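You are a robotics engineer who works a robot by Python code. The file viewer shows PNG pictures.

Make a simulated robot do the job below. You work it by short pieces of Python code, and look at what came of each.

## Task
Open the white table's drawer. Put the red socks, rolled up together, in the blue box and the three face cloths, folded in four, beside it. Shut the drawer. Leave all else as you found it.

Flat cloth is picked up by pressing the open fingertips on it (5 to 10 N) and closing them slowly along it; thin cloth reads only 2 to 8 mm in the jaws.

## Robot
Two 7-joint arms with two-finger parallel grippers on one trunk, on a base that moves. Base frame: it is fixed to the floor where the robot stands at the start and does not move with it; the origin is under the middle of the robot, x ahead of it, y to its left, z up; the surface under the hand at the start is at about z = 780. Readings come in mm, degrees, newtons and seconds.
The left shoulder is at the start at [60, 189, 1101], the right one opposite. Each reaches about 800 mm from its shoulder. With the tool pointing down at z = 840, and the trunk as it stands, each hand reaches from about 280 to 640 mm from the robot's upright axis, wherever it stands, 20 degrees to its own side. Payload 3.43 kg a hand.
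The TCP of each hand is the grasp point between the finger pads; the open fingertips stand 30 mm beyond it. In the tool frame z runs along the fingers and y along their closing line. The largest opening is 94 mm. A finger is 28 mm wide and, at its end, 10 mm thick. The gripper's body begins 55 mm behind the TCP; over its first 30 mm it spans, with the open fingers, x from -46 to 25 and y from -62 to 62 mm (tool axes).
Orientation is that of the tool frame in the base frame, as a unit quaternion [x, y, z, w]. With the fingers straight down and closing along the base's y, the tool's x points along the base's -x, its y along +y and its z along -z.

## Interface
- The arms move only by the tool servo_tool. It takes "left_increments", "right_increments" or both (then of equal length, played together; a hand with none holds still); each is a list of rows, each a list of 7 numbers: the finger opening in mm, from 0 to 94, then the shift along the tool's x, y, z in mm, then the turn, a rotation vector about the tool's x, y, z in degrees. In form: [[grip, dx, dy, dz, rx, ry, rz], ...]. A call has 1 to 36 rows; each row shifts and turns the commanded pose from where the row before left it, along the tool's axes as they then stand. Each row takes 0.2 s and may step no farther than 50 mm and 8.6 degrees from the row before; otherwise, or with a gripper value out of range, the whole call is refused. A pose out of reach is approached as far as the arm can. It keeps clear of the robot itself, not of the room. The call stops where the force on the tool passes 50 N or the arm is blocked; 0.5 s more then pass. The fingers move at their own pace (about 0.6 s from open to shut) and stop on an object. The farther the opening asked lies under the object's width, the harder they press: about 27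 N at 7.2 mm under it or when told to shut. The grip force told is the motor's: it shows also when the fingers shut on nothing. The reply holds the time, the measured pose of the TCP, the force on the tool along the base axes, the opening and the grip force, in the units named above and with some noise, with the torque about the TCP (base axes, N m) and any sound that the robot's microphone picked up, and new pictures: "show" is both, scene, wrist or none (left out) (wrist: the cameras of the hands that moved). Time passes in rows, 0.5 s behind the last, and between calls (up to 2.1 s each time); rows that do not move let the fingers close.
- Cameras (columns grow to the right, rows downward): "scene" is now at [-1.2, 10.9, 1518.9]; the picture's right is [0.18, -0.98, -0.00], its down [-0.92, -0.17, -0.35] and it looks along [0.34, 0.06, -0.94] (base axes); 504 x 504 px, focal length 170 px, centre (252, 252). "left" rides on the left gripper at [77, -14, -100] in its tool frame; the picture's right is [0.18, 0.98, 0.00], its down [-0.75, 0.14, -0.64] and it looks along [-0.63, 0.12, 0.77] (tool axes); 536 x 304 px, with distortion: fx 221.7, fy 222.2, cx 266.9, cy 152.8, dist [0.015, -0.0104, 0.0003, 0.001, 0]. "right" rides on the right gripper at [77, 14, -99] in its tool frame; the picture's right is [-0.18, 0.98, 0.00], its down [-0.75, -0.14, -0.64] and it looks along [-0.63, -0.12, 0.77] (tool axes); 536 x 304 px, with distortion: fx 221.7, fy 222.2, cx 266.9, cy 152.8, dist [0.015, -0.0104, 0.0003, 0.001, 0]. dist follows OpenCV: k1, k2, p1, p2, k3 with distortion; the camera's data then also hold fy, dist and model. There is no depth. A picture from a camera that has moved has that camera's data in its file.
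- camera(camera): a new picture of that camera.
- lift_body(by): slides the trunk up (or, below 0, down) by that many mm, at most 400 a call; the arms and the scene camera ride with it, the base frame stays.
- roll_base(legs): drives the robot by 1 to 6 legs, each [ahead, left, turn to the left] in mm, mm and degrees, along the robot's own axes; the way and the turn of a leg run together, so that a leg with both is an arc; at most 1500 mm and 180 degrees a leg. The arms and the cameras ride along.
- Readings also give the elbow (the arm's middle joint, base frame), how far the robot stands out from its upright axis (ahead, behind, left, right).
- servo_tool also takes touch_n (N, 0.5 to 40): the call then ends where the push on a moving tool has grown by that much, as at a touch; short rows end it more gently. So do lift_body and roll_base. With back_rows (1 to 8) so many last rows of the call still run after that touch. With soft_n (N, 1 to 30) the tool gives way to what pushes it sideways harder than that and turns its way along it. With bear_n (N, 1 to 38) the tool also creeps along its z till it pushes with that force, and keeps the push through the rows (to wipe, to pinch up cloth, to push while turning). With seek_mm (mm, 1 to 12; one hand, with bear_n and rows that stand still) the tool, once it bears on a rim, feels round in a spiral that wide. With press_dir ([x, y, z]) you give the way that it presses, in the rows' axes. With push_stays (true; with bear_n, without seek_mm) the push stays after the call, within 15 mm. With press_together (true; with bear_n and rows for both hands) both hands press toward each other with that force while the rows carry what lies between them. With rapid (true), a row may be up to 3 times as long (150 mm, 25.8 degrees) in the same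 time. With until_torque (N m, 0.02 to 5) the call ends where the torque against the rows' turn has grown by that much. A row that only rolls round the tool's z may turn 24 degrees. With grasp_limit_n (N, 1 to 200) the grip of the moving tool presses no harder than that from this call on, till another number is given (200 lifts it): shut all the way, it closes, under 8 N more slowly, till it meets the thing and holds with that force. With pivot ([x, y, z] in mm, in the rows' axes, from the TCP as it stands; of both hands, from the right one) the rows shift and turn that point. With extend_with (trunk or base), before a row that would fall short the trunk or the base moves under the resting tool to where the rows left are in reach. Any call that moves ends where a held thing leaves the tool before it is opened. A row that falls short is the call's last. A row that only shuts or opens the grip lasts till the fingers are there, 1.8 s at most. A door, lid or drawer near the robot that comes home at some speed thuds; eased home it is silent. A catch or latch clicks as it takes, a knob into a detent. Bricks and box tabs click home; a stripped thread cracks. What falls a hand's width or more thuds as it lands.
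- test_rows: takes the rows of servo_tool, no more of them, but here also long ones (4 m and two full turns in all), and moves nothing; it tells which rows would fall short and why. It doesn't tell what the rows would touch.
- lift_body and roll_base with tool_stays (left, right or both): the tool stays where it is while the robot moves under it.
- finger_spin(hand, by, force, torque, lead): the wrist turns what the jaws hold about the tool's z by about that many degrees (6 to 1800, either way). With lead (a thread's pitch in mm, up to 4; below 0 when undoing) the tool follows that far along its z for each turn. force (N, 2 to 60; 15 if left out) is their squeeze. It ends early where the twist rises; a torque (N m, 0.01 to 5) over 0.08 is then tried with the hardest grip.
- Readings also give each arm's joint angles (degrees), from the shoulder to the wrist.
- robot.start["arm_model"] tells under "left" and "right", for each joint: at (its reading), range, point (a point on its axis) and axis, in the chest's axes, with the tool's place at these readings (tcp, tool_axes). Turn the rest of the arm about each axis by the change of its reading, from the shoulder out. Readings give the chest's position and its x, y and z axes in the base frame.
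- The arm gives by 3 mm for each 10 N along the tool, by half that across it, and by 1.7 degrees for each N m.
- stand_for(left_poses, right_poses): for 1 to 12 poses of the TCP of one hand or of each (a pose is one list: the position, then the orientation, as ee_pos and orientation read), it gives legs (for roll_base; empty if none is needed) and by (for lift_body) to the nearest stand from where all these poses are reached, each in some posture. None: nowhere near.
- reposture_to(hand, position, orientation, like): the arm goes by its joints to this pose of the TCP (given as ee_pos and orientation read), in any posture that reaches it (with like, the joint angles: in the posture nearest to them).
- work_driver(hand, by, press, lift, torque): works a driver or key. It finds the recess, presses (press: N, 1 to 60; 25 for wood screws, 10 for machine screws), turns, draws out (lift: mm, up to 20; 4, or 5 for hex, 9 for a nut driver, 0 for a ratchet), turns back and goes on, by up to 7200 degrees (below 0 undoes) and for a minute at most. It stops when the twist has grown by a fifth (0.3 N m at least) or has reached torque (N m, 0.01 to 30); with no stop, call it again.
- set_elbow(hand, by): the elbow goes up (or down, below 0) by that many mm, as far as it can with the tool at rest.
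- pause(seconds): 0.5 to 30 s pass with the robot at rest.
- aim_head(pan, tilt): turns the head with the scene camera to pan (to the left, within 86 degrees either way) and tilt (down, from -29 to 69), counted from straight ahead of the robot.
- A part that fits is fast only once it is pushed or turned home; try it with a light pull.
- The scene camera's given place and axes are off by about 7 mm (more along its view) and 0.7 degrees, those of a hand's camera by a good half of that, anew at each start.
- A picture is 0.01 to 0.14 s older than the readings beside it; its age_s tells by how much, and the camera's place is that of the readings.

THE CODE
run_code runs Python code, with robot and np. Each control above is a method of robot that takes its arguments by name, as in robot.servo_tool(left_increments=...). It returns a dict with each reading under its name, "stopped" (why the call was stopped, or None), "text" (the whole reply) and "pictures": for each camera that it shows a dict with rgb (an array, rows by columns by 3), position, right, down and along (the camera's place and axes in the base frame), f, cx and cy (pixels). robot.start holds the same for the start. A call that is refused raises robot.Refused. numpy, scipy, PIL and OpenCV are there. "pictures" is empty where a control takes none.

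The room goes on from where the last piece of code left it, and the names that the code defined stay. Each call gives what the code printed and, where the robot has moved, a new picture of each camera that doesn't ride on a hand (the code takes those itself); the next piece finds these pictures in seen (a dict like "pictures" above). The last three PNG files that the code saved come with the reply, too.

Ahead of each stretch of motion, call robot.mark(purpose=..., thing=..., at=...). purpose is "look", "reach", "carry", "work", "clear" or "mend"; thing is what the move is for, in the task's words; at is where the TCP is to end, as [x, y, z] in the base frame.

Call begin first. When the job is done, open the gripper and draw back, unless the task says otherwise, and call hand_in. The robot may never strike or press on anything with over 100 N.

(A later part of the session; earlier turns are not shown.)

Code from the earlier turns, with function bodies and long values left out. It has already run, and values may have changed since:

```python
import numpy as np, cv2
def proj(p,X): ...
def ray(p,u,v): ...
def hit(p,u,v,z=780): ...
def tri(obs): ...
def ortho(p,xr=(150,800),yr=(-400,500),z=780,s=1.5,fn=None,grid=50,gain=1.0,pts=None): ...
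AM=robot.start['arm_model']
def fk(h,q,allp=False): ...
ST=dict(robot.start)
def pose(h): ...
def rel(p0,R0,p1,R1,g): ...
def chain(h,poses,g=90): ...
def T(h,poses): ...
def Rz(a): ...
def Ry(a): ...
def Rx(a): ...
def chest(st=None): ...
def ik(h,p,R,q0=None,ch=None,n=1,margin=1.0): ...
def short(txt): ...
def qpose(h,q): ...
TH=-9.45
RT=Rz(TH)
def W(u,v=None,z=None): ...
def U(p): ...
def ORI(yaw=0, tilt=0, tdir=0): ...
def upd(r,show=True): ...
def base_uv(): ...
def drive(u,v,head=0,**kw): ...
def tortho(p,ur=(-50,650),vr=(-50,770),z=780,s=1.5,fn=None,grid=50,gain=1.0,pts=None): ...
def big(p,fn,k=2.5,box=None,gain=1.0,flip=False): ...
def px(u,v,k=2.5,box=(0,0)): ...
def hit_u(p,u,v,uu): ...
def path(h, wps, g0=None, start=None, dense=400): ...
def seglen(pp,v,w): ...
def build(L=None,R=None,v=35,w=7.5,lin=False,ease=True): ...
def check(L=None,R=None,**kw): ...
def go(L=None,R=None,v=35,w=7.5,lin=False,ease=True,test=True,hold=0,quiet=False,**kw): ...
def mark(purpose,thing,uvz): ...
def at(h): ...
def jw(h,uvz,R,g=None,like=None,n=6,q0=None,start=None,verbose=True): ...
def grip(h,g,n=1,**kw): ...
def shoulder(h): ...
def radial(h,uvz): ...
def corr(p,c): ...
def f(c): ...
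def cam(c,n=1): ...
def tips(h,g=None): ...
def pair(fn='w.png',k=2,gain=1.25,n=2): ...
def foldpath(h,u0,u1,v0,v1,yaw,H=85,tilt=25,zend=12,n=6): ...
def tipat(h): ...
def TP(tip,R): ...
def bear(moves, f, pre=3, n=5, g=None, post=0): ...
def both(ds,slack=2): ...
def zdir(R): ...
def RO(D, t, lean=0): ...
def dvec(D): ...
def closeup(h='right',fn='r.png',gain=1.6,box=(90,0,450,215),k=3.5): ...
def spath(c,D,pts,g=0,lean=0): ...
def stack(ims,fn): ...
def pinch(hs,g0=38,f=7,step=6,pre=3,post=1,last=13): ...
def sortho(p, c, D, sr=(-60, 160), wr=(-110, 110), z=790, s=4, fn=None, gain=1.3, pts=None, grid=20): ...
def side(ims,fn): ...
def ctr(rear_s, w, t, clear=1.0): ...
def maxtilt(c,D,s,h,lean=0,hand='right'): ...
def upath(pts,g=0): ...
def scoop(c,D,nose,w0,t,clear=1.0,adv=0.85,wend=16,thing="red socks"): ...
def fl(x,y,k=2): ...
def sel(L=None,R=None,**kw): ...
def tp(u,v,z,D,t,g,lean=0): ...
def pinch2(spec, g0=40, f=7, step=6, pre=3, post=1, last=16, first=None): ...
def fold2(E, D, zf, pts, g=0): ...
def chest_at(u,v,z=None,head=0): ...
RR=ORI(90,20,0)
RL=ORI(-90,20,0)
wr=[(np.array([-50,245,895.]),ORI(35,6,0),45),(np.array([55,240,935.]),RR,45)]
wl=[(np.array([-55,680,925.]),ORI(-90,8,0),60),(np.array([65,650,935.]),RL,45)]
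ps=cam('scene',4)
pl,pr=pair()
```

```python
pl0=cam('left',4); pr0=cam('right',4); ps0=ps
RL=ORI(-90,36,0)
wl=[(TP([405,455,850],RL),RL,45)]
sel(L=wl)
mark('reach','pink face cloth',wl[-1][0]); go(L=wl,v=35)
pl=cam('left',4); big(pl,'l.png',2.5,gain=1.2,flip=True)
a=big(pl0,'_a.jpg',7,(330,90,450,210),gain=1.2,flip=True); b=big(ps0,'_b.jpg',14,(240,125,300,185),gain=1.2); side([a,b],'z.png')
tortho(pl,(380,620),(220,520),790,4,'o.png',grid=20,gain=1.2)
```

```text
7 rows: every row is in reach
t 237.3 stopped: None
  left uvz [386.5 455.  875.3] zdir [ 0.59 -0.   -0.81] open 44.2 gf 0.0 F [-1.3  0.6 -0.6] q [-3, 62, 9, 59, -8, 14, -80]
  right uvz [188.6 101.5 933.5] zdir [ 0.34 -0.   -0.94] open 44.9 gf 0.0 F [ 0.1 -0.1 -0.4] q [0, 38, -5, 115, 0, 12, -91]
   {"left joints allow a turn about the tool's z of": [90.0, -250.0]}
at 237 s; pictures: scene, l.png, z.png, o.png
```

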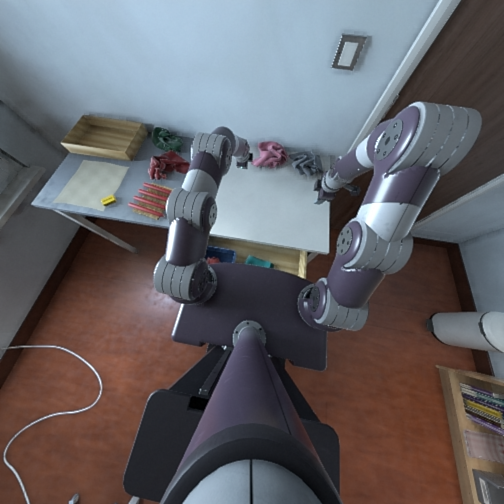

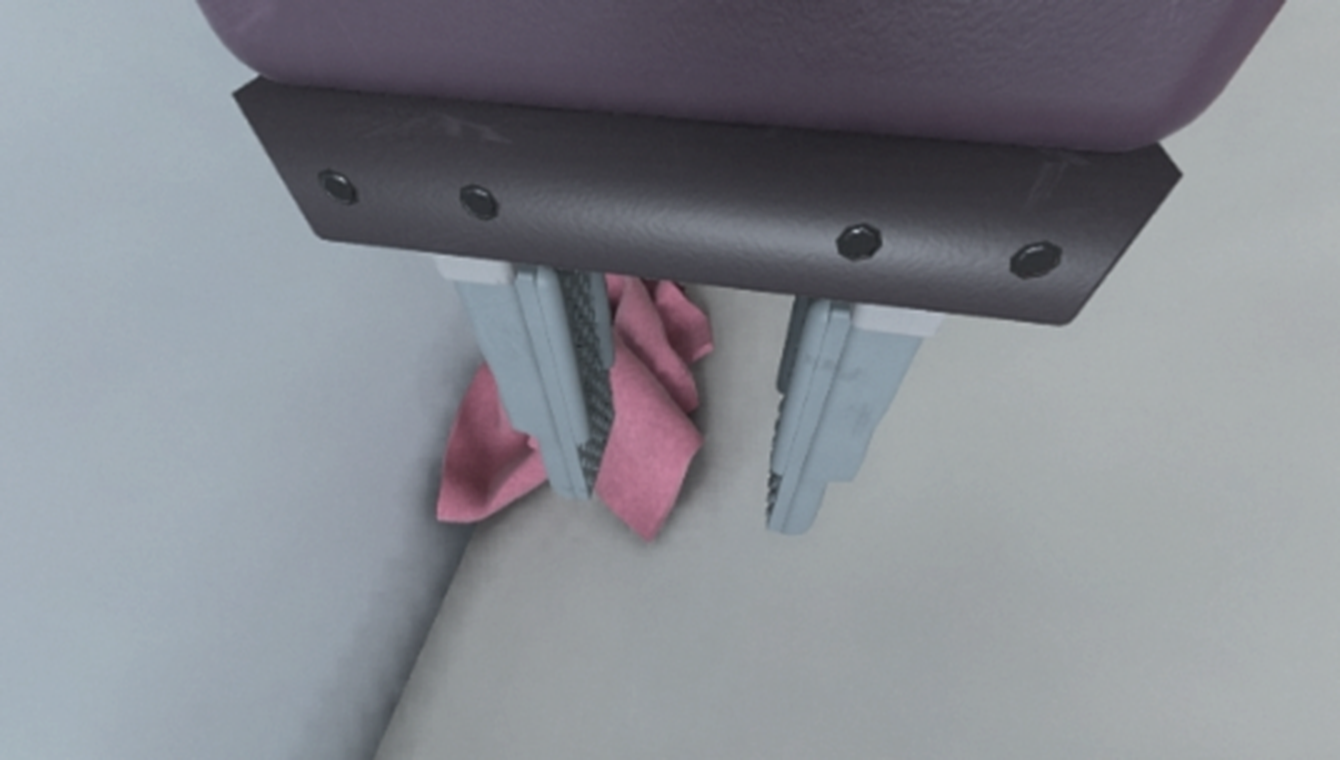

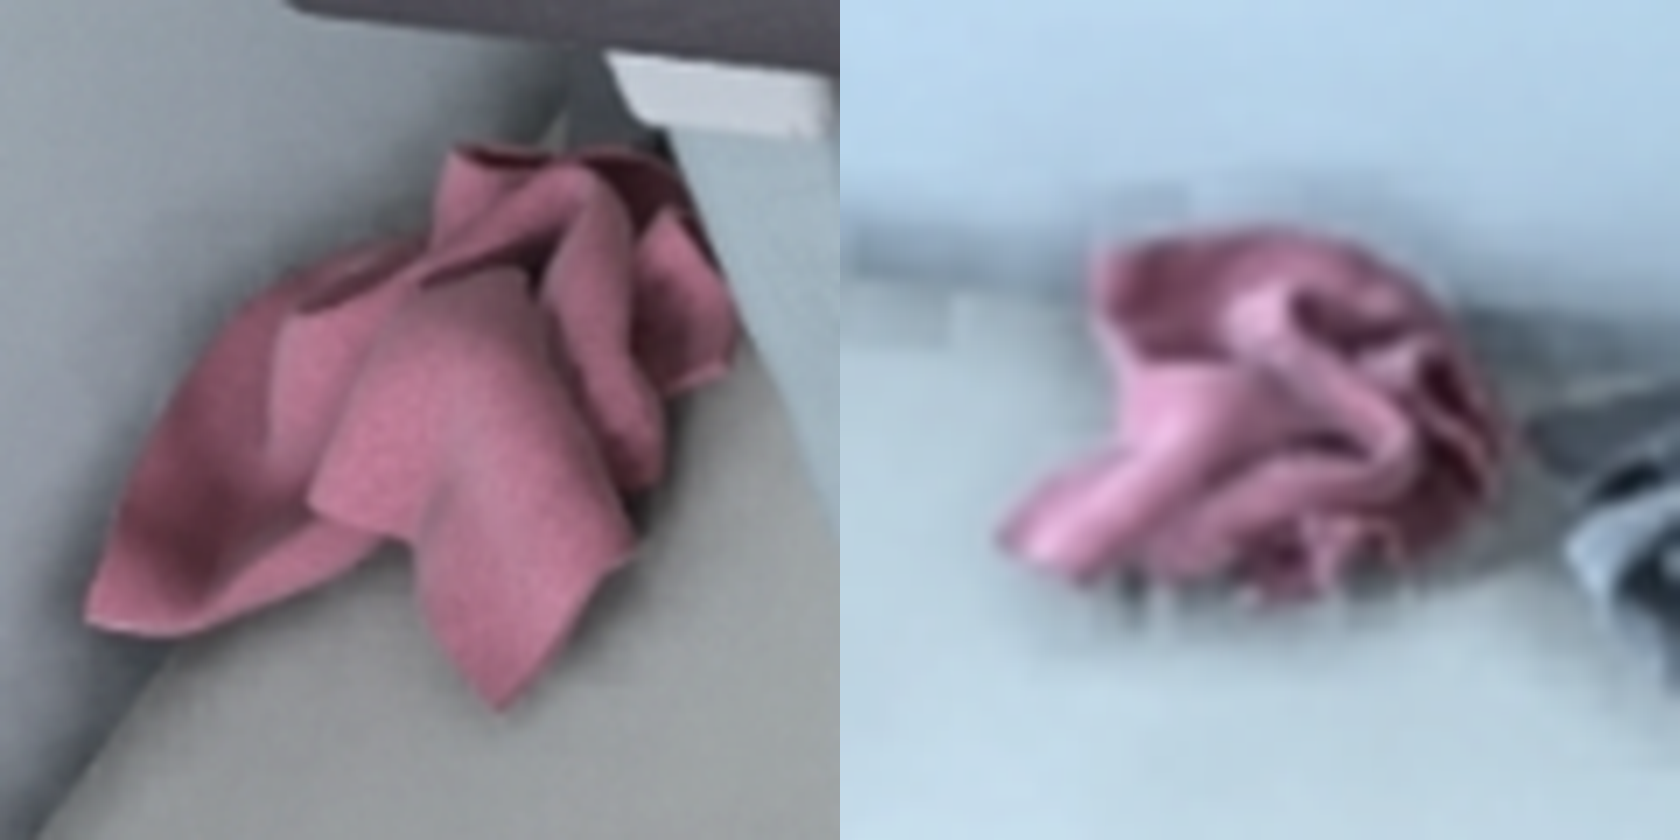

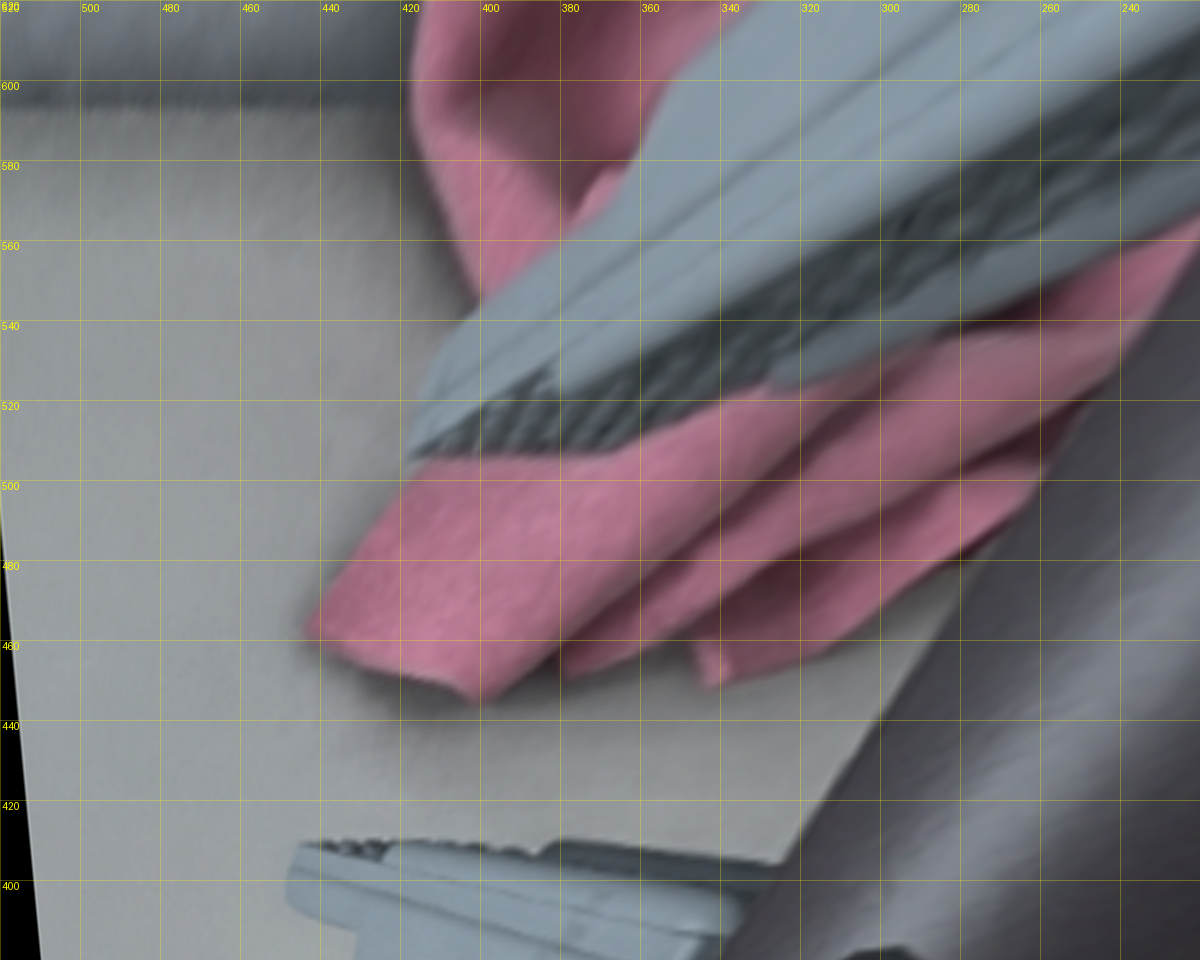

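```python
def cz(x,y,box,k): return (box[2]-x/k-0.5,box[3]-y/k-0.5)
bx=(330,90,450,210)
def T(obs):
    X,e=tri(obs); return np.round(U(X),1),[x.tolist() for x in e]
print('A',T([(pl0,*cz(500,712,bx,7)),(pl,*fl(650,541,2.5))]))
print('B1',T([(pl0,*cz(637,548,bx,7)),(pl,*fl(702,440,2.5))]))
print('arch',T([(pl0,*cz(600,572,bx,7)),(pl,*fl(692,457,2.5))]))
print('far corner',T([(pl0,*cz(87,625,bx,7)),(pl,*fl(438,520,2.5))]))
print('c3',T([(pl0,*cz(728,375,bx,7)),(pl,*fl(712,350,2.5))]))
print('A scene',T([(ps0,240+(997-840)/14-0.5,125+537/14-0.5),(pl,*fl(650,541,2.5))]))
big(pl,'l.png',9,(230,70,330,200),gain=1.3,flip=True)
```

```text
A (array([470.9, 439.1, 780.4]), [[-0.1, 0.3], [0.0, -0.6]])
B1 (array([446.9, 397.4, 787.1]), [[0.1, 0.3], [-0.2, -0.5]])
arch (array([445.1, 410.5, 794.4]), [[0.0, -0.0], [0.0, 0.0]])
far corner (array([565.8, 438.6, 824.7]), [[0.3, 0.3], [-0.4, -0.4]])
c3 (array([457.1, 331.6, 779.4]), [[0.2, 0.3], [-0.3, -0.5]])
A scene (array([465.8, 441.9, 787. ]), [[-0.0, 0.1], [0.6, 0.2]])
at 237 s; pictures: l.png
```

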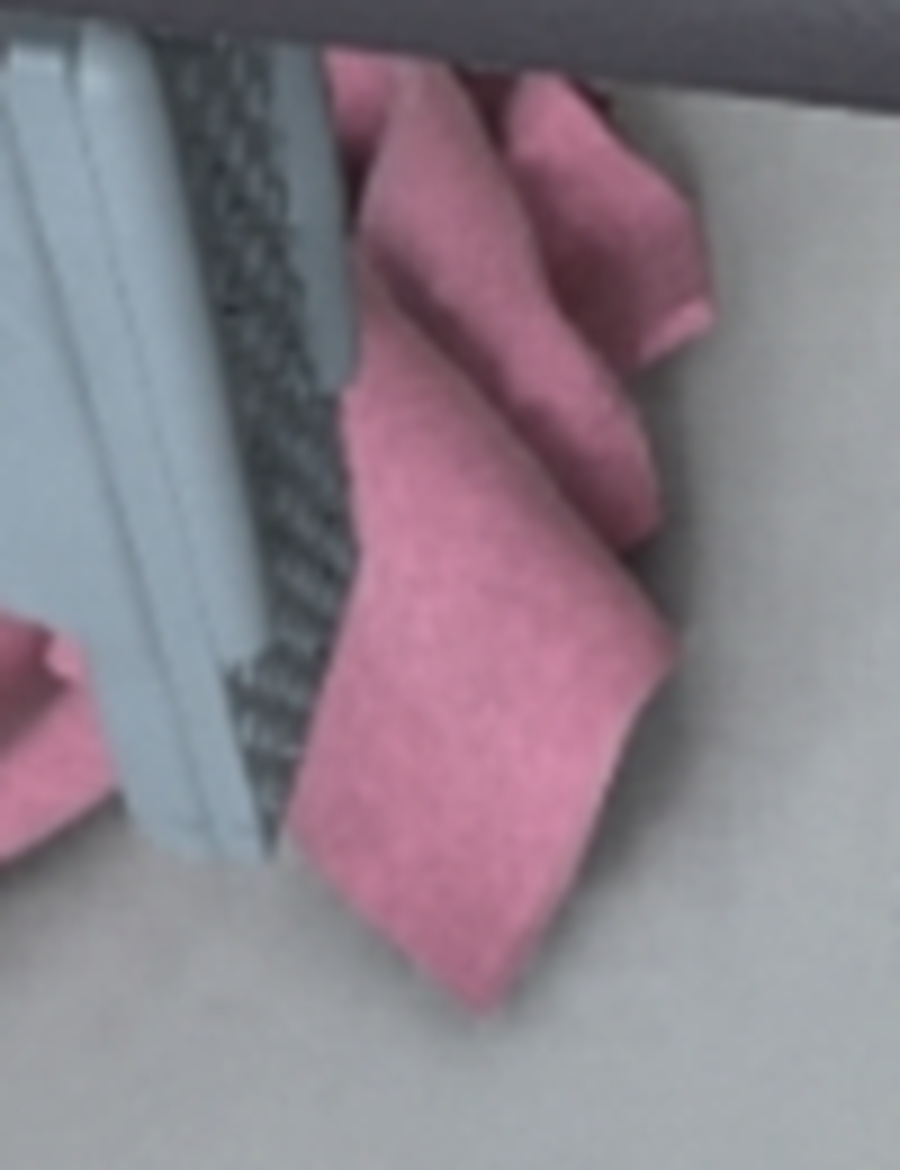

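```python
def SL(D,t): return ORI(D-90,t,D)   # left hand: closing along D, camera on the left; t>0 fingers point toward D
for Dd in (-5,-15,-25,-35):
    for t in (44,47,50):
        R=SL(Dd,t); o=[]
        for tip in ((462,420,793),(468,417,803)):
            e,q=ik('left',W(TP(tip,R)),R,margin=1.5); o.append(round(e,1))
        print(Dd,t,o,np.round(q).astype(int))
```

```text
-5 44 [np.float64(0.0), np.float64(0.0)] [ -5  90  -3  32  -1  17 -89]
-5 47 [np.float64(0.0), np.float64(0.0)] [ -5  86   1  37  -2  10 -88]
-5 50 [np.float64(0.0), np.float64(0.0)] [ -5  84   3  40  -7   3 -83]
-15 44 [np.float64(0.0), np.float64(0.0)] [  -2   91    0   25   23   22 -120]
-15 47 [np.float64(0.0), np.float64(0.0)] [  -2   85   13   19   29   19 -127]
-15 50 [np.float64(0.0), np.float64(0.0)] [  -2   91  -10   46 -113  -11   15]
-25 44 [np.float64(0.4), np.float64(3.4)] [   0  102  -12   20   32   33 -136]
-25 47 [np.float64(0.0), np.float64(0.0)] [   1   98  -11   28 -137  -27   32]
-25 50 [np.float64(0.0), np.float64(0.0)] [   1   95  -10   35 -121  -23   16]
-35 44 [np.float64(12.1), np.float64(15.0)] [   2  102  -12   20   41   38 -152]
-35 47 [np.float64(8.4), np.float64(11.2)] [   3  103  -12   20 -134  -37   23]
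-35 50 [np.float64(5.3), np.float64(7.9)] [   4  104  -12   20 -128  -36   18]
at 237 s; pictures: none, as the robot has not moved
```

```python
def low(P,z,D,t,w,RF=SL):
    # pose for the lower finger's inner tip corner at P,z
    R=RF(D,t); a=np.radians(t); c=np.r_[np.array(P,float)+dvec(D)[:2]*w/2*np.cos(a), z+w/2*np.sin(a)]
    return (TP(c,R),R,w)
D=-20
wl=[low((420,436),815,D,43,36),low((430,430),797,D,46,34)]
mark('reach','pink face cloth',wl[-1][0]); go(L=wl,v=20,quiet=True)
go(L=[low((432,429),780,D,46,34)],v=3,touch_n=2.0,ease=False)
print(np.round(tips('left'),1))
pl=closeup('left','l.png',1.3,(120,20,430,220),4)
```

```text
t 240.0 stopped: stopped in row 4 (left hand): the force on the tool changed by as much as was asked; the commanded pose now lies on the row's line, as far along as the tool got
  left uvz [421.8 433.3 823.9] zdir [ 0.68 -0.24 -0.69] open 34.0 gf 0.1 F [-1.4  1.3  0.5] q [0, 72, 24, 29, 54, 17, -157]
  right uvz [188.7 101.7 933.4] zdir [ 0.34 -0.   -0.94] open 44.9 gf 0.0 F [-0.  -0.4 -0.3] q [0, 38, -5, 115, 0, 12, -91]
   {"left joints allow a turn about the tool's z of": [30.0, -340.0]}
[[426.3 416.9 790.8]
 [448.4 408.8 815.3]
 [435.8 443.3 790.9]
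 [458.  435.2 815.4]]
at 240 s; pictures: scene, l.png
```

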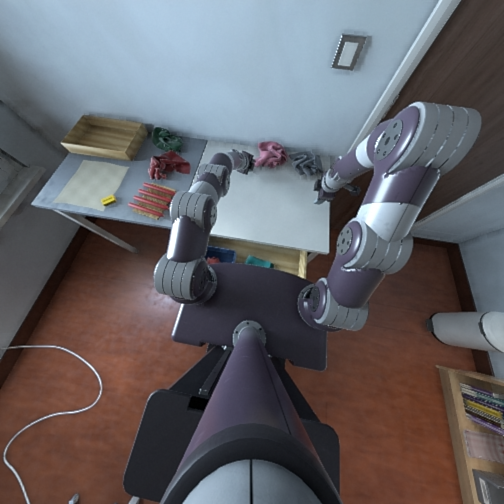

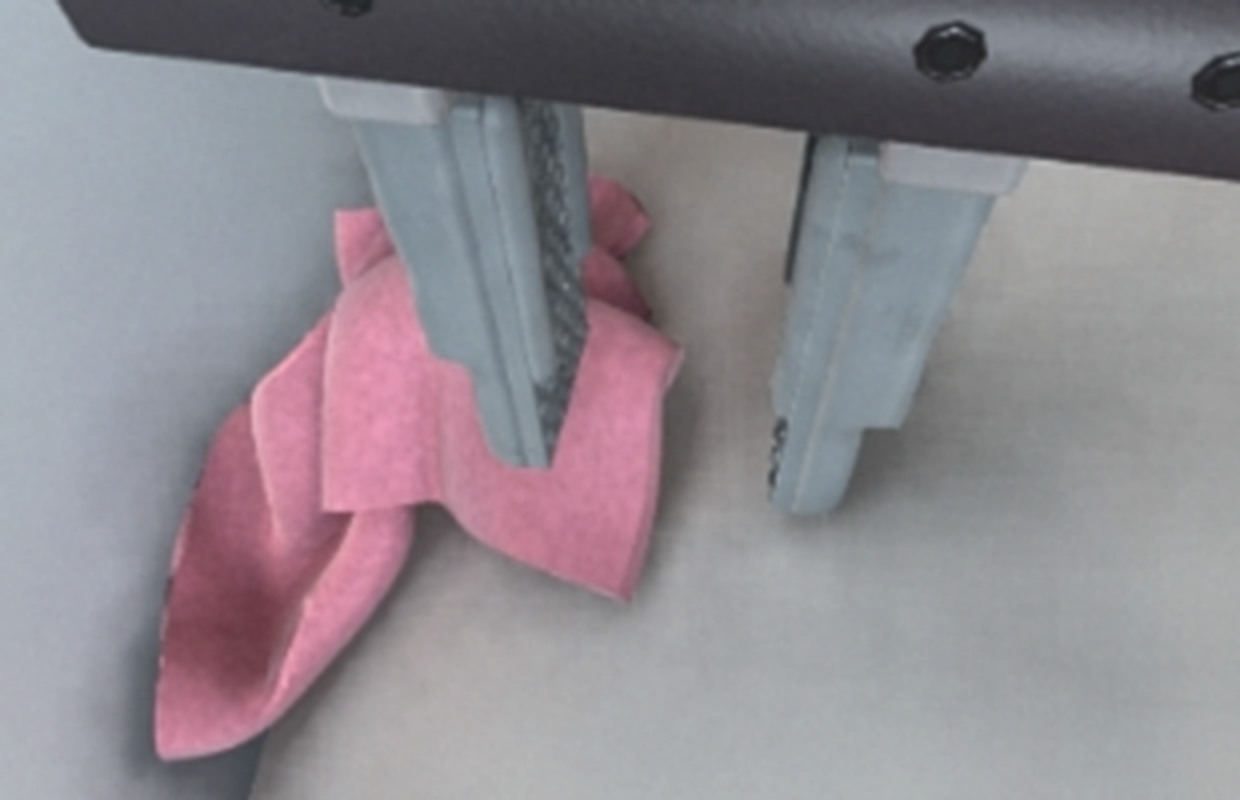

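```python
wl=[low((445,423),790.8,D,46,34),low((460,417),790.8,D,46,30)]
mark('reach','pink face cloth',wl[-1][0]); go(L=wl,v=9,lin=True)
pl=closeup('left','l.png',1.3,(120,20,430,220),4)
```

```text
t 241.7 stopped: None
  left uvz [450.7 420.9 822.7] zdir [ 0.67 -0.25 -0.7 ] open 29.9 gf 0.1 F [-2.4  1.5  1.1] q [-1, 94, -3, 25, 35, 24, -135]
  right uvz [188.6 101.5 933.5] zdir [ 0.34 -0.   -0.94] open 44.9 gf 0.1 F [-0.3 -0.  -0.3] q [0, 38, -5, 115, 0, 12, -91]
   {"left joints allow a turn about the tool's z of": [40.0, -310.0]}
at 242 s; pictures: scene, l.png
```

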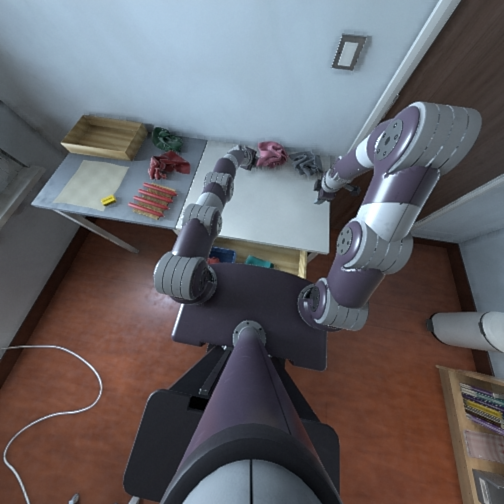

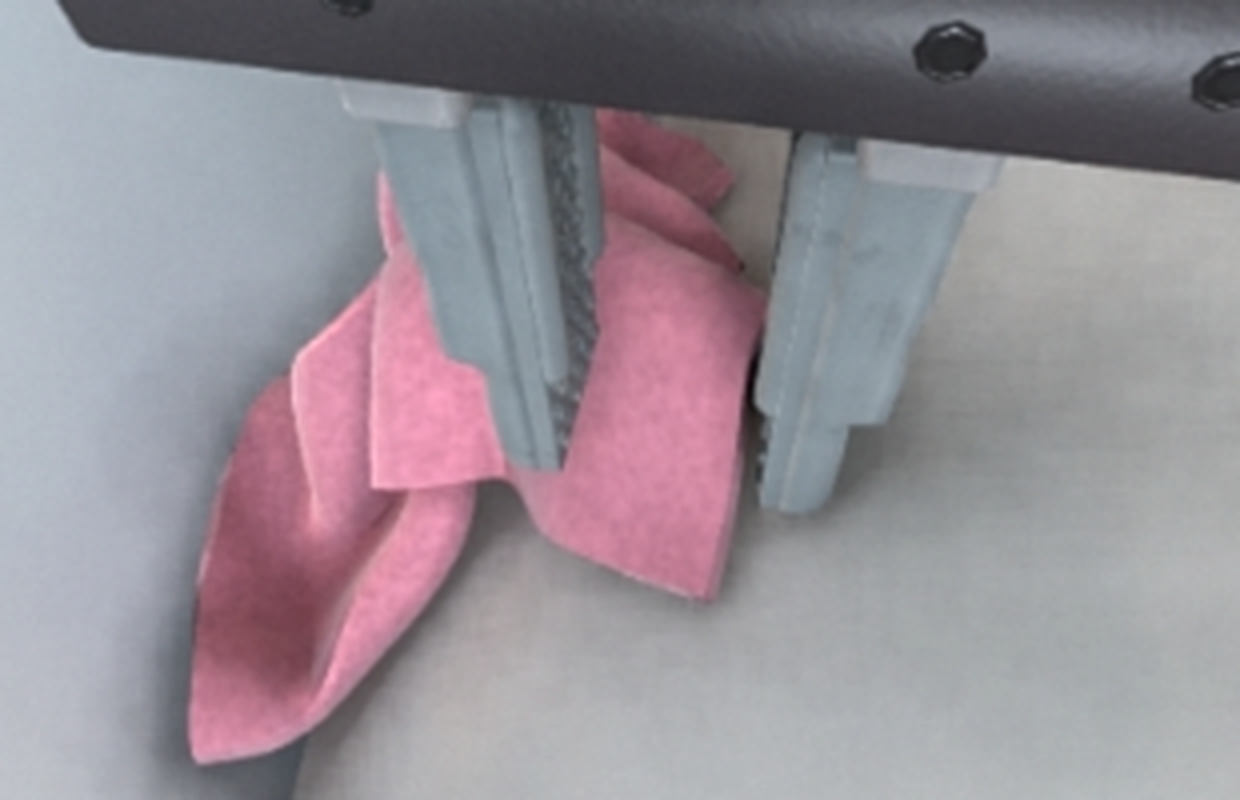

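```python
bx2=(120,20,430,220)
def zc(p,X,box,k):
    u,v=proj(p,W(X)); return np.round([(box[2]-u-0.5)*k,(box[3]-v-0.5)*k])
for X in ((470.9,439.1,780.4),(446.9,397.4,787.1),(445.1,410.5,794.4),(565.8,438.6,824.7),(457.1,331.6,779.4)): print(X,zc(pl,X,bx2,4))
for X in tips('left'): print(np.round(X),zc(pl,X,bx2,4))
p,R=pose('left')
for X in ((470.9,439.1,784),(446.9,397.4,791),(445.1,410.5,798)): print(np.round(R.inv().apply(W(X)-p),1))
```

```text
(470.9, 439.1, 780.4) [755. 580.]
(446.9, 397.4, 787.1) [797. 305.]
(445.1, 410.5, 794.4) [792. 324.]
(565.8, 438.6, 824.7) [183. 728.]
(457.1, 331.6, 779.4) [735. 182.]
[456. 404. 791.] [748. 346.]
[476. 397. 813.] [584. 320.]
[466. 430. 791.] [727. 489.]
[485. 423. 812.] [544. 458.]
[ 24.2 -18.8  36.1]
[-23.2 -19.8  25.3]
[-11.5 -19.   16. ]
at 242 s; pictures: none, as the robot has not moved
```

```python
wl=[low((464,415.5),791,D,46,20),low((465,415),792,D,46,6)]
wl[-1]=(wl[-1][0],wl[-1][1],0)
go(L=wl,v=4,lin=True,ease=False,hold=2)
a=big(cam('left',2),'_a.jpg',3,(120,20,430,220),gain=1.3,flip=True)
R2=SL(-20,44)
wl=[(TP([452,420,815],R2),R2,0),(TP([415,432,840],R2),R2,0)]
mark('carry','pink face cloth',wl[-1][0]); go(L=wl,v=16)
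b=big(cam('left',2),'_b.jpg',3,(120,20,430,220),gain=1.3,flip=True); stack([a,b],'l.png')
```

```text
t 243.5 stopped: None
  left uvz [445.6 422.  814.8] zdir [ 0.67 -0.24 -0.7 ] open 3.1 gf 9.3 F [-1.4  0.7 -0.5] q [-1, 90, 2, 27, 38, 22, -140]
  right uvz [188.8 101.6 933.3] zdir [ 0.34 -0.   -0.94] open 44.9 gf 0.0 F [ 0.1 -0.1 -0.4] q [0, 38, -5, 115, 0, 12, -91]
   {"left joints allow a turn about the tool's z of": [40.0, -310.0]}
t 245.7 stopped: None
  left uvz [394.9 439.7 861.4] zdir [ 0.65 -0.24 -0.72] open 3.1 gf 8.8 F [-1.3  0.6 -0.5] q [1, 56, 37, 35, 56, 17, -159]
  right uvz [188.9 101.7 933.3] zdir [ 0.34 -0.   -0.94] open 44.9 gf 0.1 F [-0.1  0.1 -0.3] q [0, 38, -5, 115, 0, 12, -91]
   {"left joints allow a turn about the tool's z of": [30.0, -360.0]}
at 246 s; pictures: scene, l.png
```

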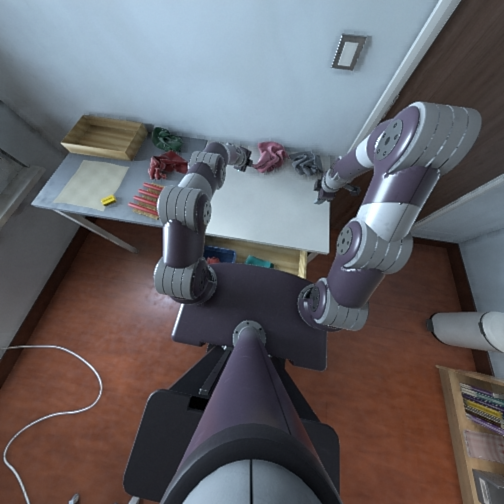

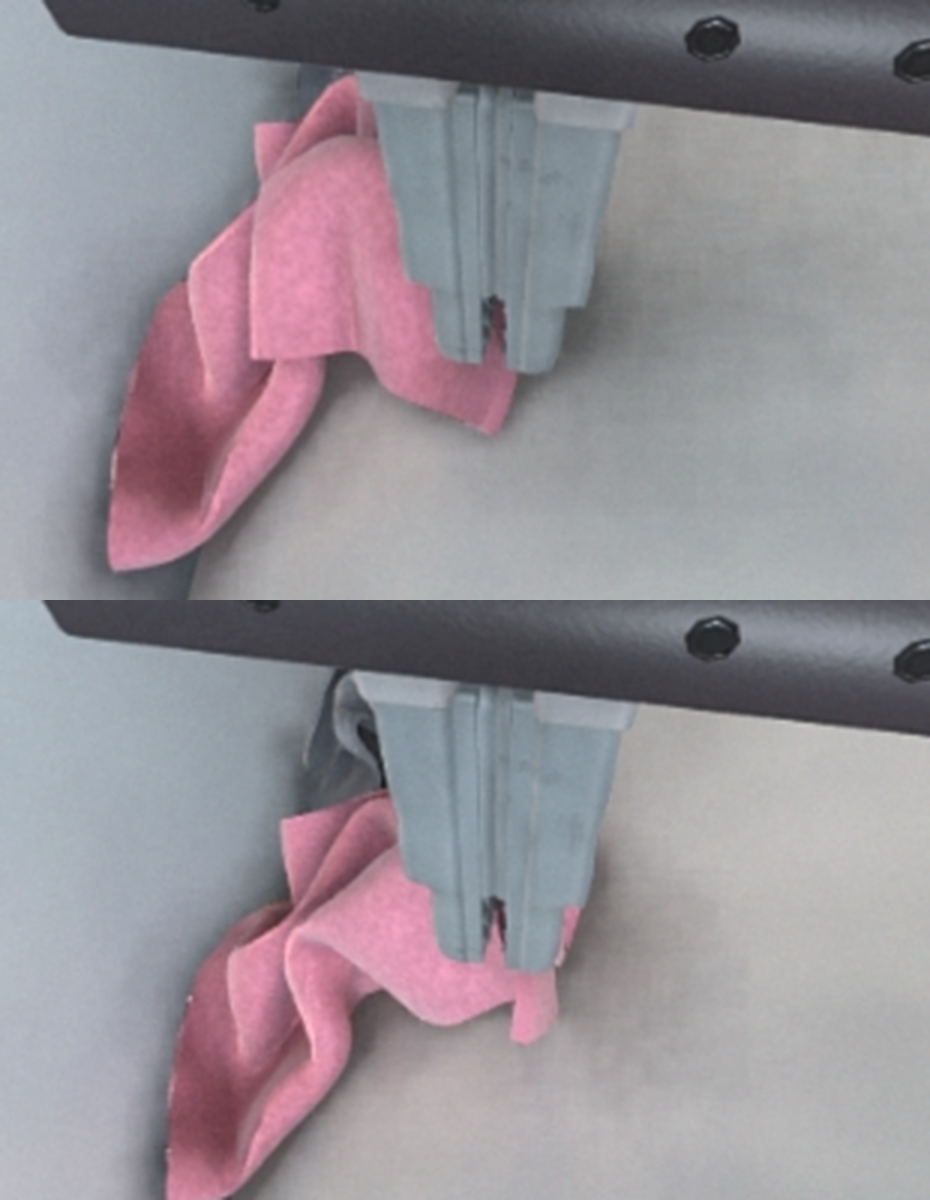

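```python
def lp(u,v,z,D,t,g=0):
    R=SL(D,t); return (TP([u,v,z],R),R,g)
wl=[lp(370,430,930,-16,47),lp(300,420,1050,-10,54),lp(245,410,1165,-5,62)]
print([np.round(ik('left',W(w[0]),w[1],margin=2)[1]).astype(int).tolist() for w in wl])
sel(L=wl,v=30)
```

```text
[[-1, 27, 54, 47, 62, 12, -162], [-5, -6, 64, 66, 64, 5, -157], [-10, -12, 34, 99, 57, -6, -144]]
14 rows: every row is in reach
at 246 s; pictures: scene
```

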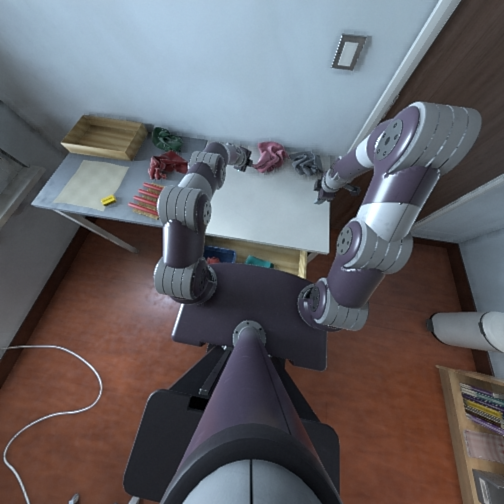

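```python
wl=[lp(375,430,925,-14,38),lp(305,420,1045,-8,38),lp(250,410,1160,-4,44)]
print([np.round(ik('left',W(w[0]),w[1],q0=[-5,30,10,90,0,20,-90],margin=2)[1]).astype(int).tolist() for w in wl])
mark('carry','pink face cloth',wl[-1][0]); go(L=wl,v=30,hold=2)
ps=cam('scene',4); big(ps,'s.png',6,(190,70,350,230),gain=1.1)
pl,pr=pair()
```

```text
[[-2, 44, 19, 66, 28, 15, -126], [-6, 25, 8, 90, 4, 18, -95], [-10, 8, 5, 99, -11, 24, -75]]
t 249.0 stopped: None
  left uvz [ 228.6  409.6 1181.9] zdir [ 0.69 -0.04 -0.72] open 3.1 gf 7.7 F [-0.9  0.8 -0.4] q [-11, 4, 14, 94, -12, 25, -74]
  right uvz [188.9 101.5 933.2] zdir [ 0.34 -0.   -0.94] open 44.9 gf 0.1 F [ 0.  -0.3 -0.2] q [0, 38, -5, 115, 0, 12, -91]
   {"left joints allow a turn about the tool's z of": [100.0, -240.0]}
at 253 s; pictures: scene, s.png, w.png
```

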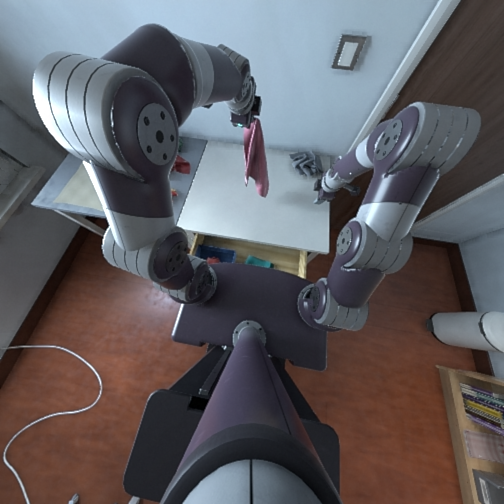

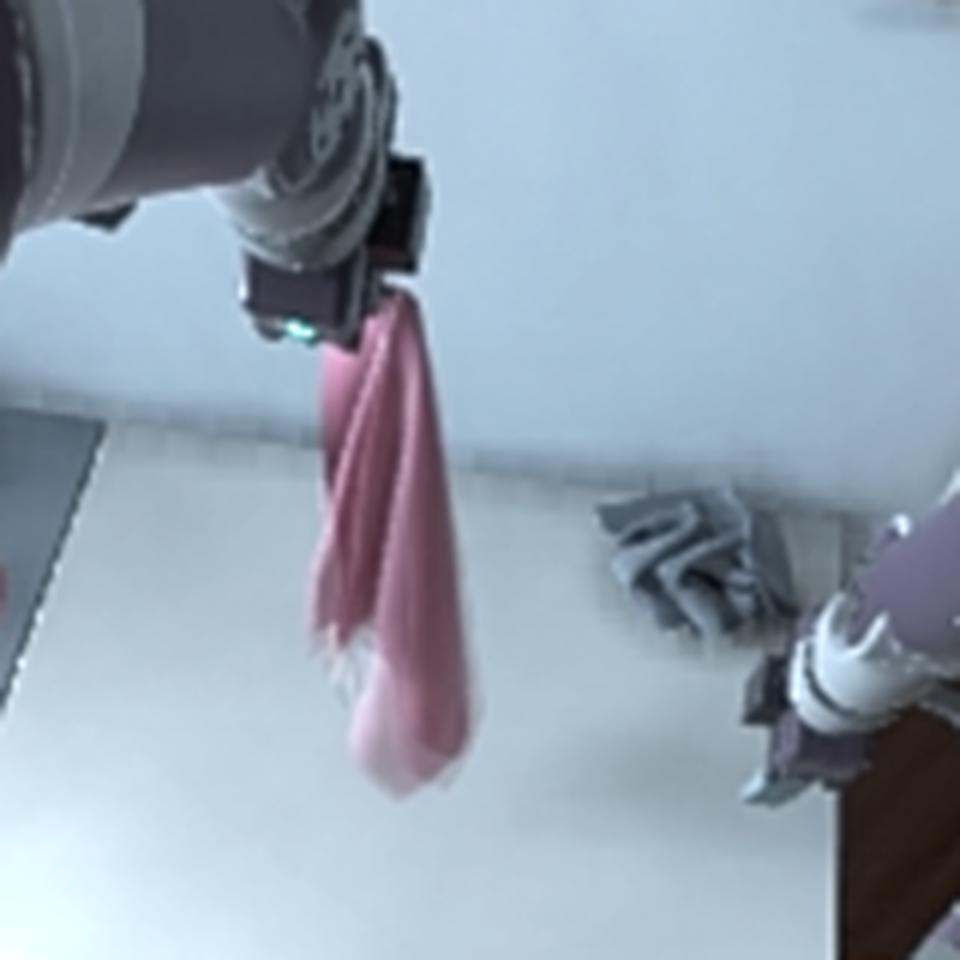

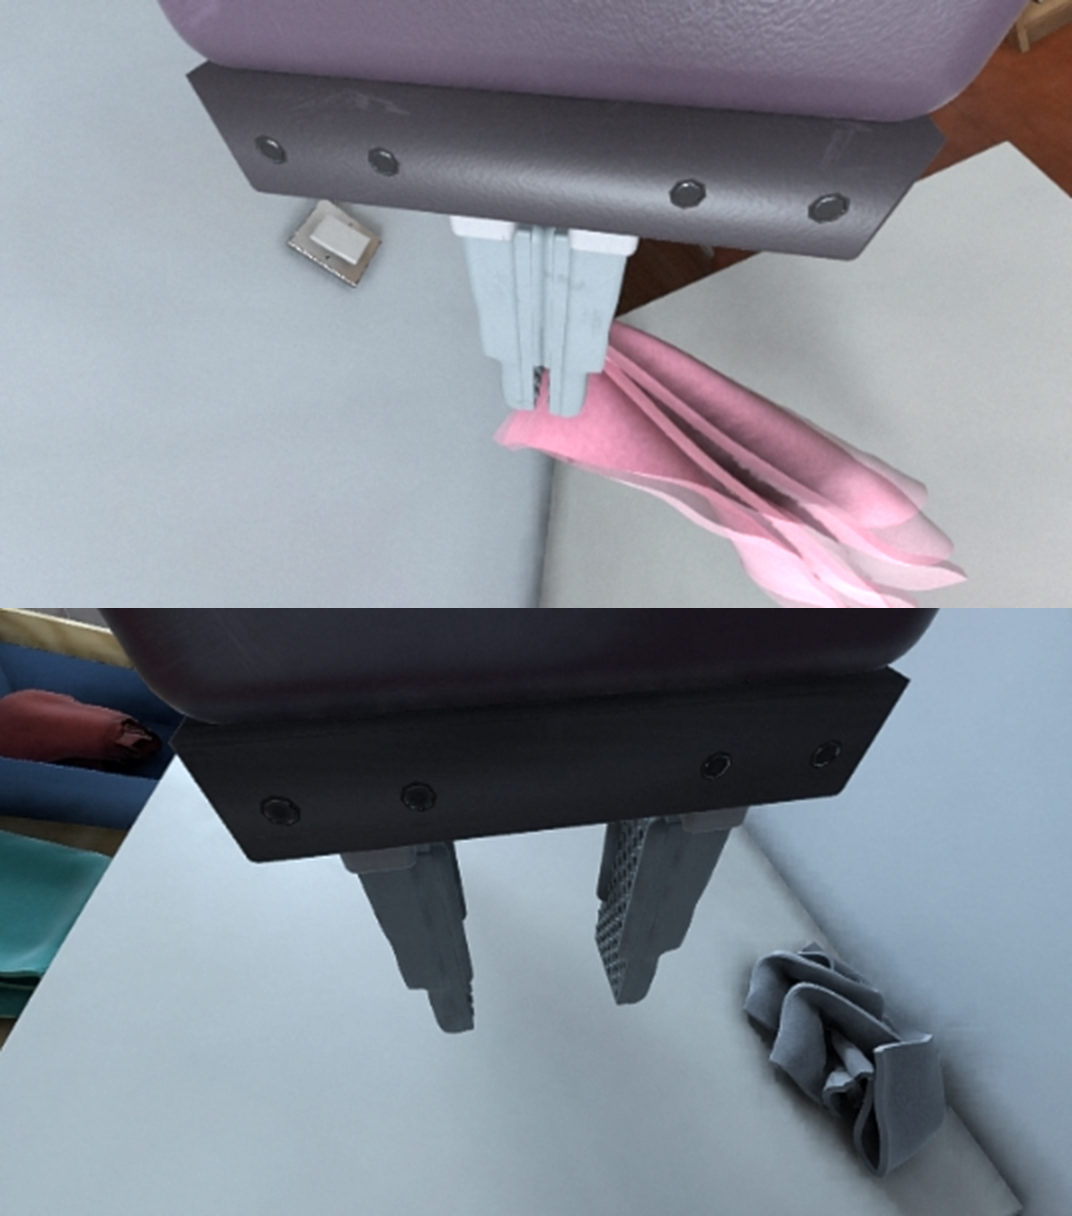

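```python
upd(robot.pause(seconds=3),show=False)
ps=cam('scene',3); big(ps,'s.png',10,(220,105,300,205),gain=1.1)
pl=cam('left',2); big(pl,'l.png',4.5,(30,0,310,170),gain=0.95,flip=True)
```

```text
at 259 s; pictures: scene, s.png, l.png
```

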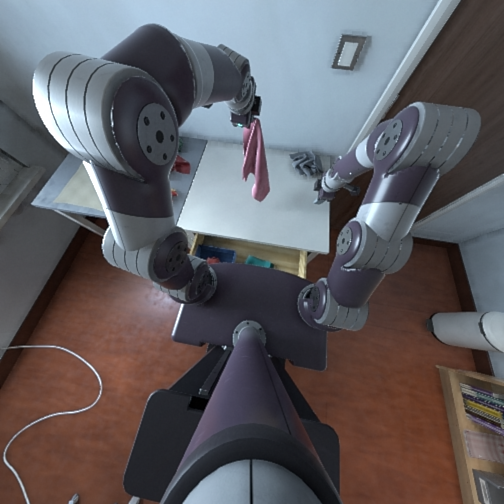

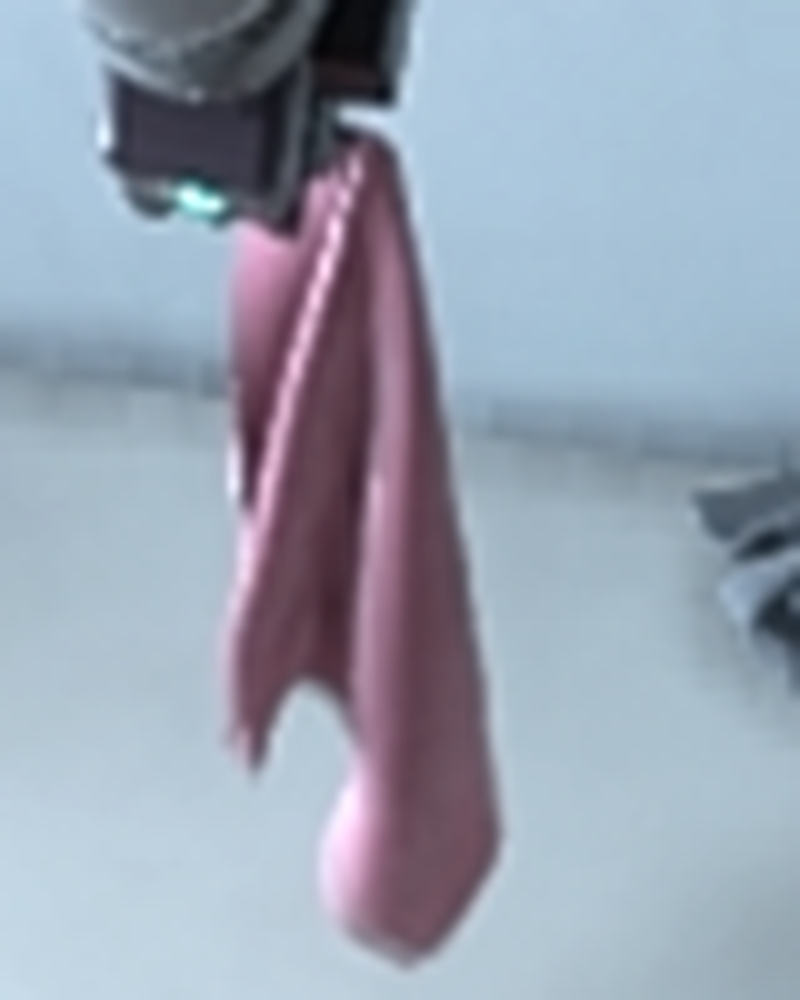

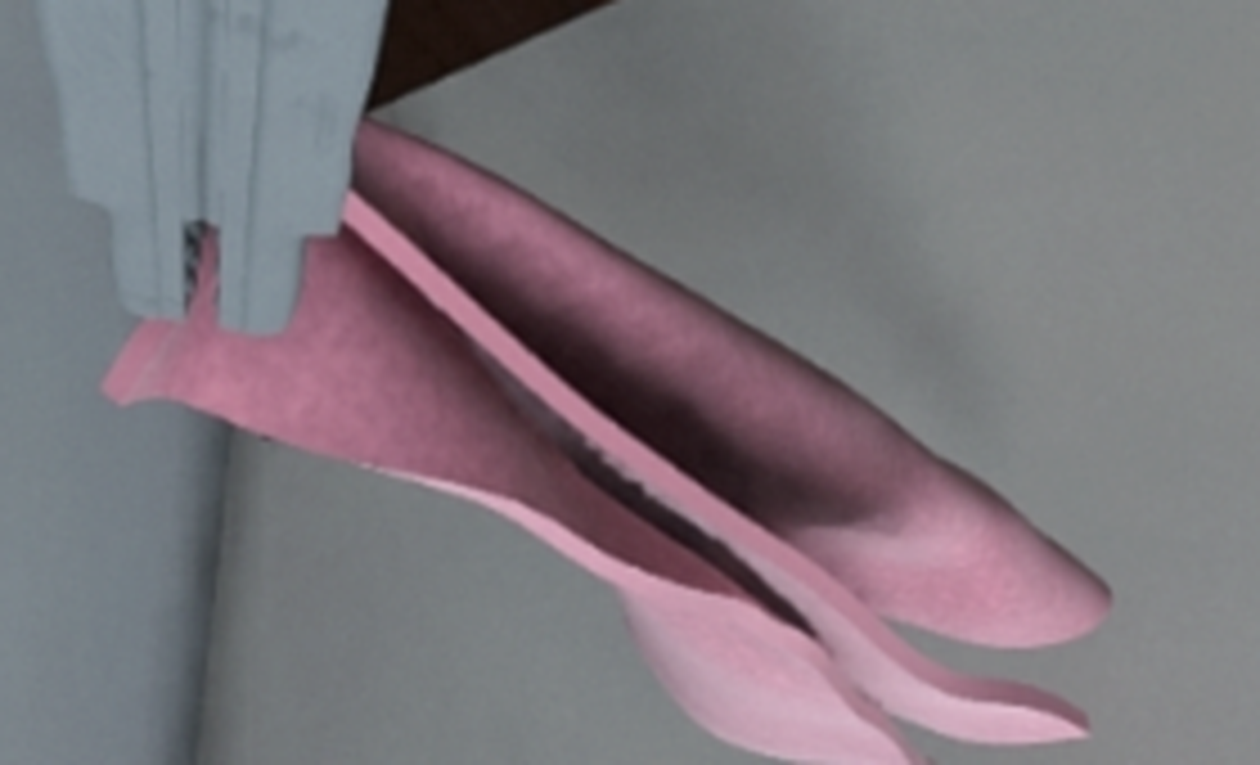

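```python
def sc(x,y,box,k): return (box[0]+x/k-0.5,box[1]+y/k-0.5)
bs=(220,105,300,205); bl=(30,0,310,170)
print('B',T([(ps,*sc(255,775,bs,10)),(pl,*cz(1090,735,bl,4.5))]))
print('fold',T([(ps,*sc(410,968,bs,10)),(pl,*cz(1112,600,bl,4.5))]))
for z in (880,900,920,940):
    print(z,np.round(U(hit(ps,*sc(255,775,bs,10),z))),np.round(U(hit(pl,*cz(1090,735,bl,4.5),z))),'|',np.round(U(hit(ps,*sc(305,680,bs,10),z))),np.round(U(hit(pl,*cz(960,740,bl,4.5),z))))
print(U(pl['position']),U(ps['position']))
```

```text
B (array([196.6, 423.6, 928.8]), [[-0.8, 0.4], [3.9, 4.1]])
fold (array([196.5, 355.8, 807.4]), [[-2.0, 0.9], [7.7, 7.2]])
880 [243. 430. 880.] [201. 417. 880.] | [304. 417. 880.] [230. 418. 880.]
900 [225. 426. 900.] [198. 421. 900.] | [284. 414. 900.] [225. 422. 900.]
920 [207. 422. 920.] [196. 425. 920.] | [264. 410. 920.] [221. 426. 920.]
940 [189. 418. 940.] [193. 430. 940.] | [244. 406. 940.] [217. 430. 940.]
[ 154.37800387  492.83497433 1244.3       ] [-328.5552383   302.46156648 1513.89720865]
at 259 s; pictures: none, as the robot has not moved
```

```python
def HZ(D,t,up=False): return ORI(D+(180 if up else 0),t,D)   # closing horizontally; camera below (or above)
def iks(h,uvz,R,n=14,margin=3):
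    rs=np.random.RandomState(1); rg=np.array(AM[h]['range'],float); out=[]
    for k in range(n):
        e,q=ik(h,W(uvz),R,q0=ST[h+'_joint angles'] if k==0 else rs.uniform(rg[:,0],rg[:,1]),margin=margin)
        if e<0.8: out.append(q)
    return out
print(AM['right']['range'])
qn=np.array(ST['right_joint angles'])
for tip in ((211,423,950),(290,330,950)):
  for Dd,t in ((0,60),(10,65),(10,75),(20,75),(30,80)):
    R=HZ(Dd,t); o=iks('right',TP(tip,R),R,n=6)
    o.sort(key=lambda q:np.abs(q-qn).sum())
    print(tip,Dd,t,[np.round(q).astype(int).tolist() for q in o[:2]])
```

```text
[[-129.0, 129.0], [-18.0, 155.0], [-26.0, 95.0], [2.0, 147.0], [-164.0, 164.0], [-115.0, 55.0], [-172.0, 172.0]]
(211, 423, 950) 0 60 [[-49, 49, -3, 105, 68, -45, -31], [-49, 59, -23, 115, 68, -45, -31]]
(211, 423, 950) 10 65 [[-46, 46, 3, 110, 45, -49, -17], [-46, 35, 24, 97, 47, -47, -19]]
(211, 423, 950) 10 75 [[-48, 49, 7, 108, 41, -63, -10], [-48, 37, 29, 95, 42, -60, -13]]
(211, 423, 950) 20 75 [[-42, 46, 10, 112, 24, -64, -5], [-42, 62, -21, 128, 23, -65, -5]]
(211, 423, 950) 30 80 [[-36, 48, 11, 113, 6, -73, -1], [-36, 64, -20, 129, 6, -74, -1]]
(290, 330, 950) 0 60 [[-32, 48, -2, 105, 49, -38, -25], [-32, 59, -23, 115, 49, -38, -25]]
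(290, 330, 950) 10 65 [[-28, 47, 2, 108, 24, -44, -10], [-28, 59, -23, 121, 24, -44, -10]]
(290, 330, 950) 10 75 [[-29, 50, 6, 108, 21, -60, -6], [-29, 65, -23, 123, 21, -60, -6]]
(290, 330, 950) 20 75 [[-23, 50, 6, 110, 3, -60, -1], [-23, 64, -23, 125, 3, -61, -1]]
(290, 330, 950) 30 80 [[-17, 53, 4, 110, -14, -68, 3], [-17, 67, -23, 123, -14, -68, 3]]
at 259 s; pictures: none, as the robot has not moved
```

```python
Rg=HZ(8,78)
wr=jw('right',TP((135,412,948),Rg),Rg,50,like=[-50,45,5,112,41,-63,-10],n=6)
print([np.round(np.array(w[0])+30*(RT.inv()*w[1]).apply([0,0,1])).astype(int).tolist() for w in wr])
sel(R=wr)
```

```text
right ik err 0.0 [-58, 47, 11, 118, 50, -75, -4]
[[224, 183, 898], [231, 254, 897], [224, 312, 901], [205, 357, 910], [175, 390, 925], [135, 412, 948]]
15 rows: every row is in reach
at 259 s; pictures: scene
```

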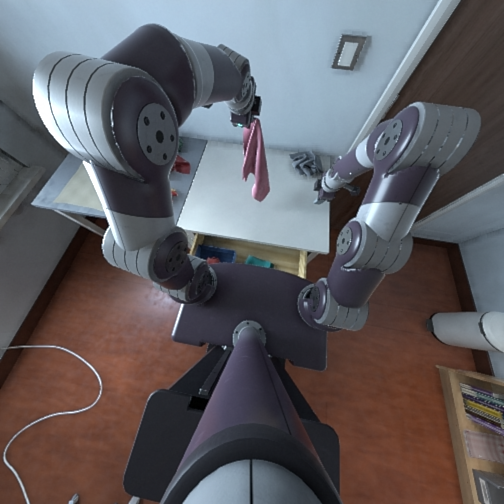

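```python
tt=[(190,172,905),(172,238,912),(155,298,920),(143,348,930),(137,388,940),(138,414,948)]
wr2=[(TP(t,w[1]),w[1],w[2]) for t,w in zip(tt,wr)]
if sel(R=wr2):
    mark('reach','pink face cloth',wr2[-1][0]); go(R=wr2,v=30)
    pr=cam('right',2); big(pr,'r.png',2.5,gain=1.1,flip=True)
    ps=cam('scene',2); pl=cam('left',1); big(pl,'l.png',4.5,(30,0,310,170),gain=0.95,flip=True)
```

```text
15 rows: every row is in reach
t 262.9 stopped: None
  left uvz [ 228.5  410.5 1181.9] zdir [ 0.69 -0.04 -0.72] open 3.1 gf 8.4 F [-1.5  0.8 -0.6] q [-10, 5, 11, 95, -12, 25, -74]
  right uvz [108.7 410.4 953.8] zdir [ 0.97  0.14 -0.21] open 51.0 gf 0.0 F [-0.  -1.1 -1.4] q [-57, 7, 80, 67, 56, -62, -21]
   {"right joints allow a turn about the tool's z of": [200.0, -160.0]}
at 264 s; pictures: scene, r.png, l.png
```

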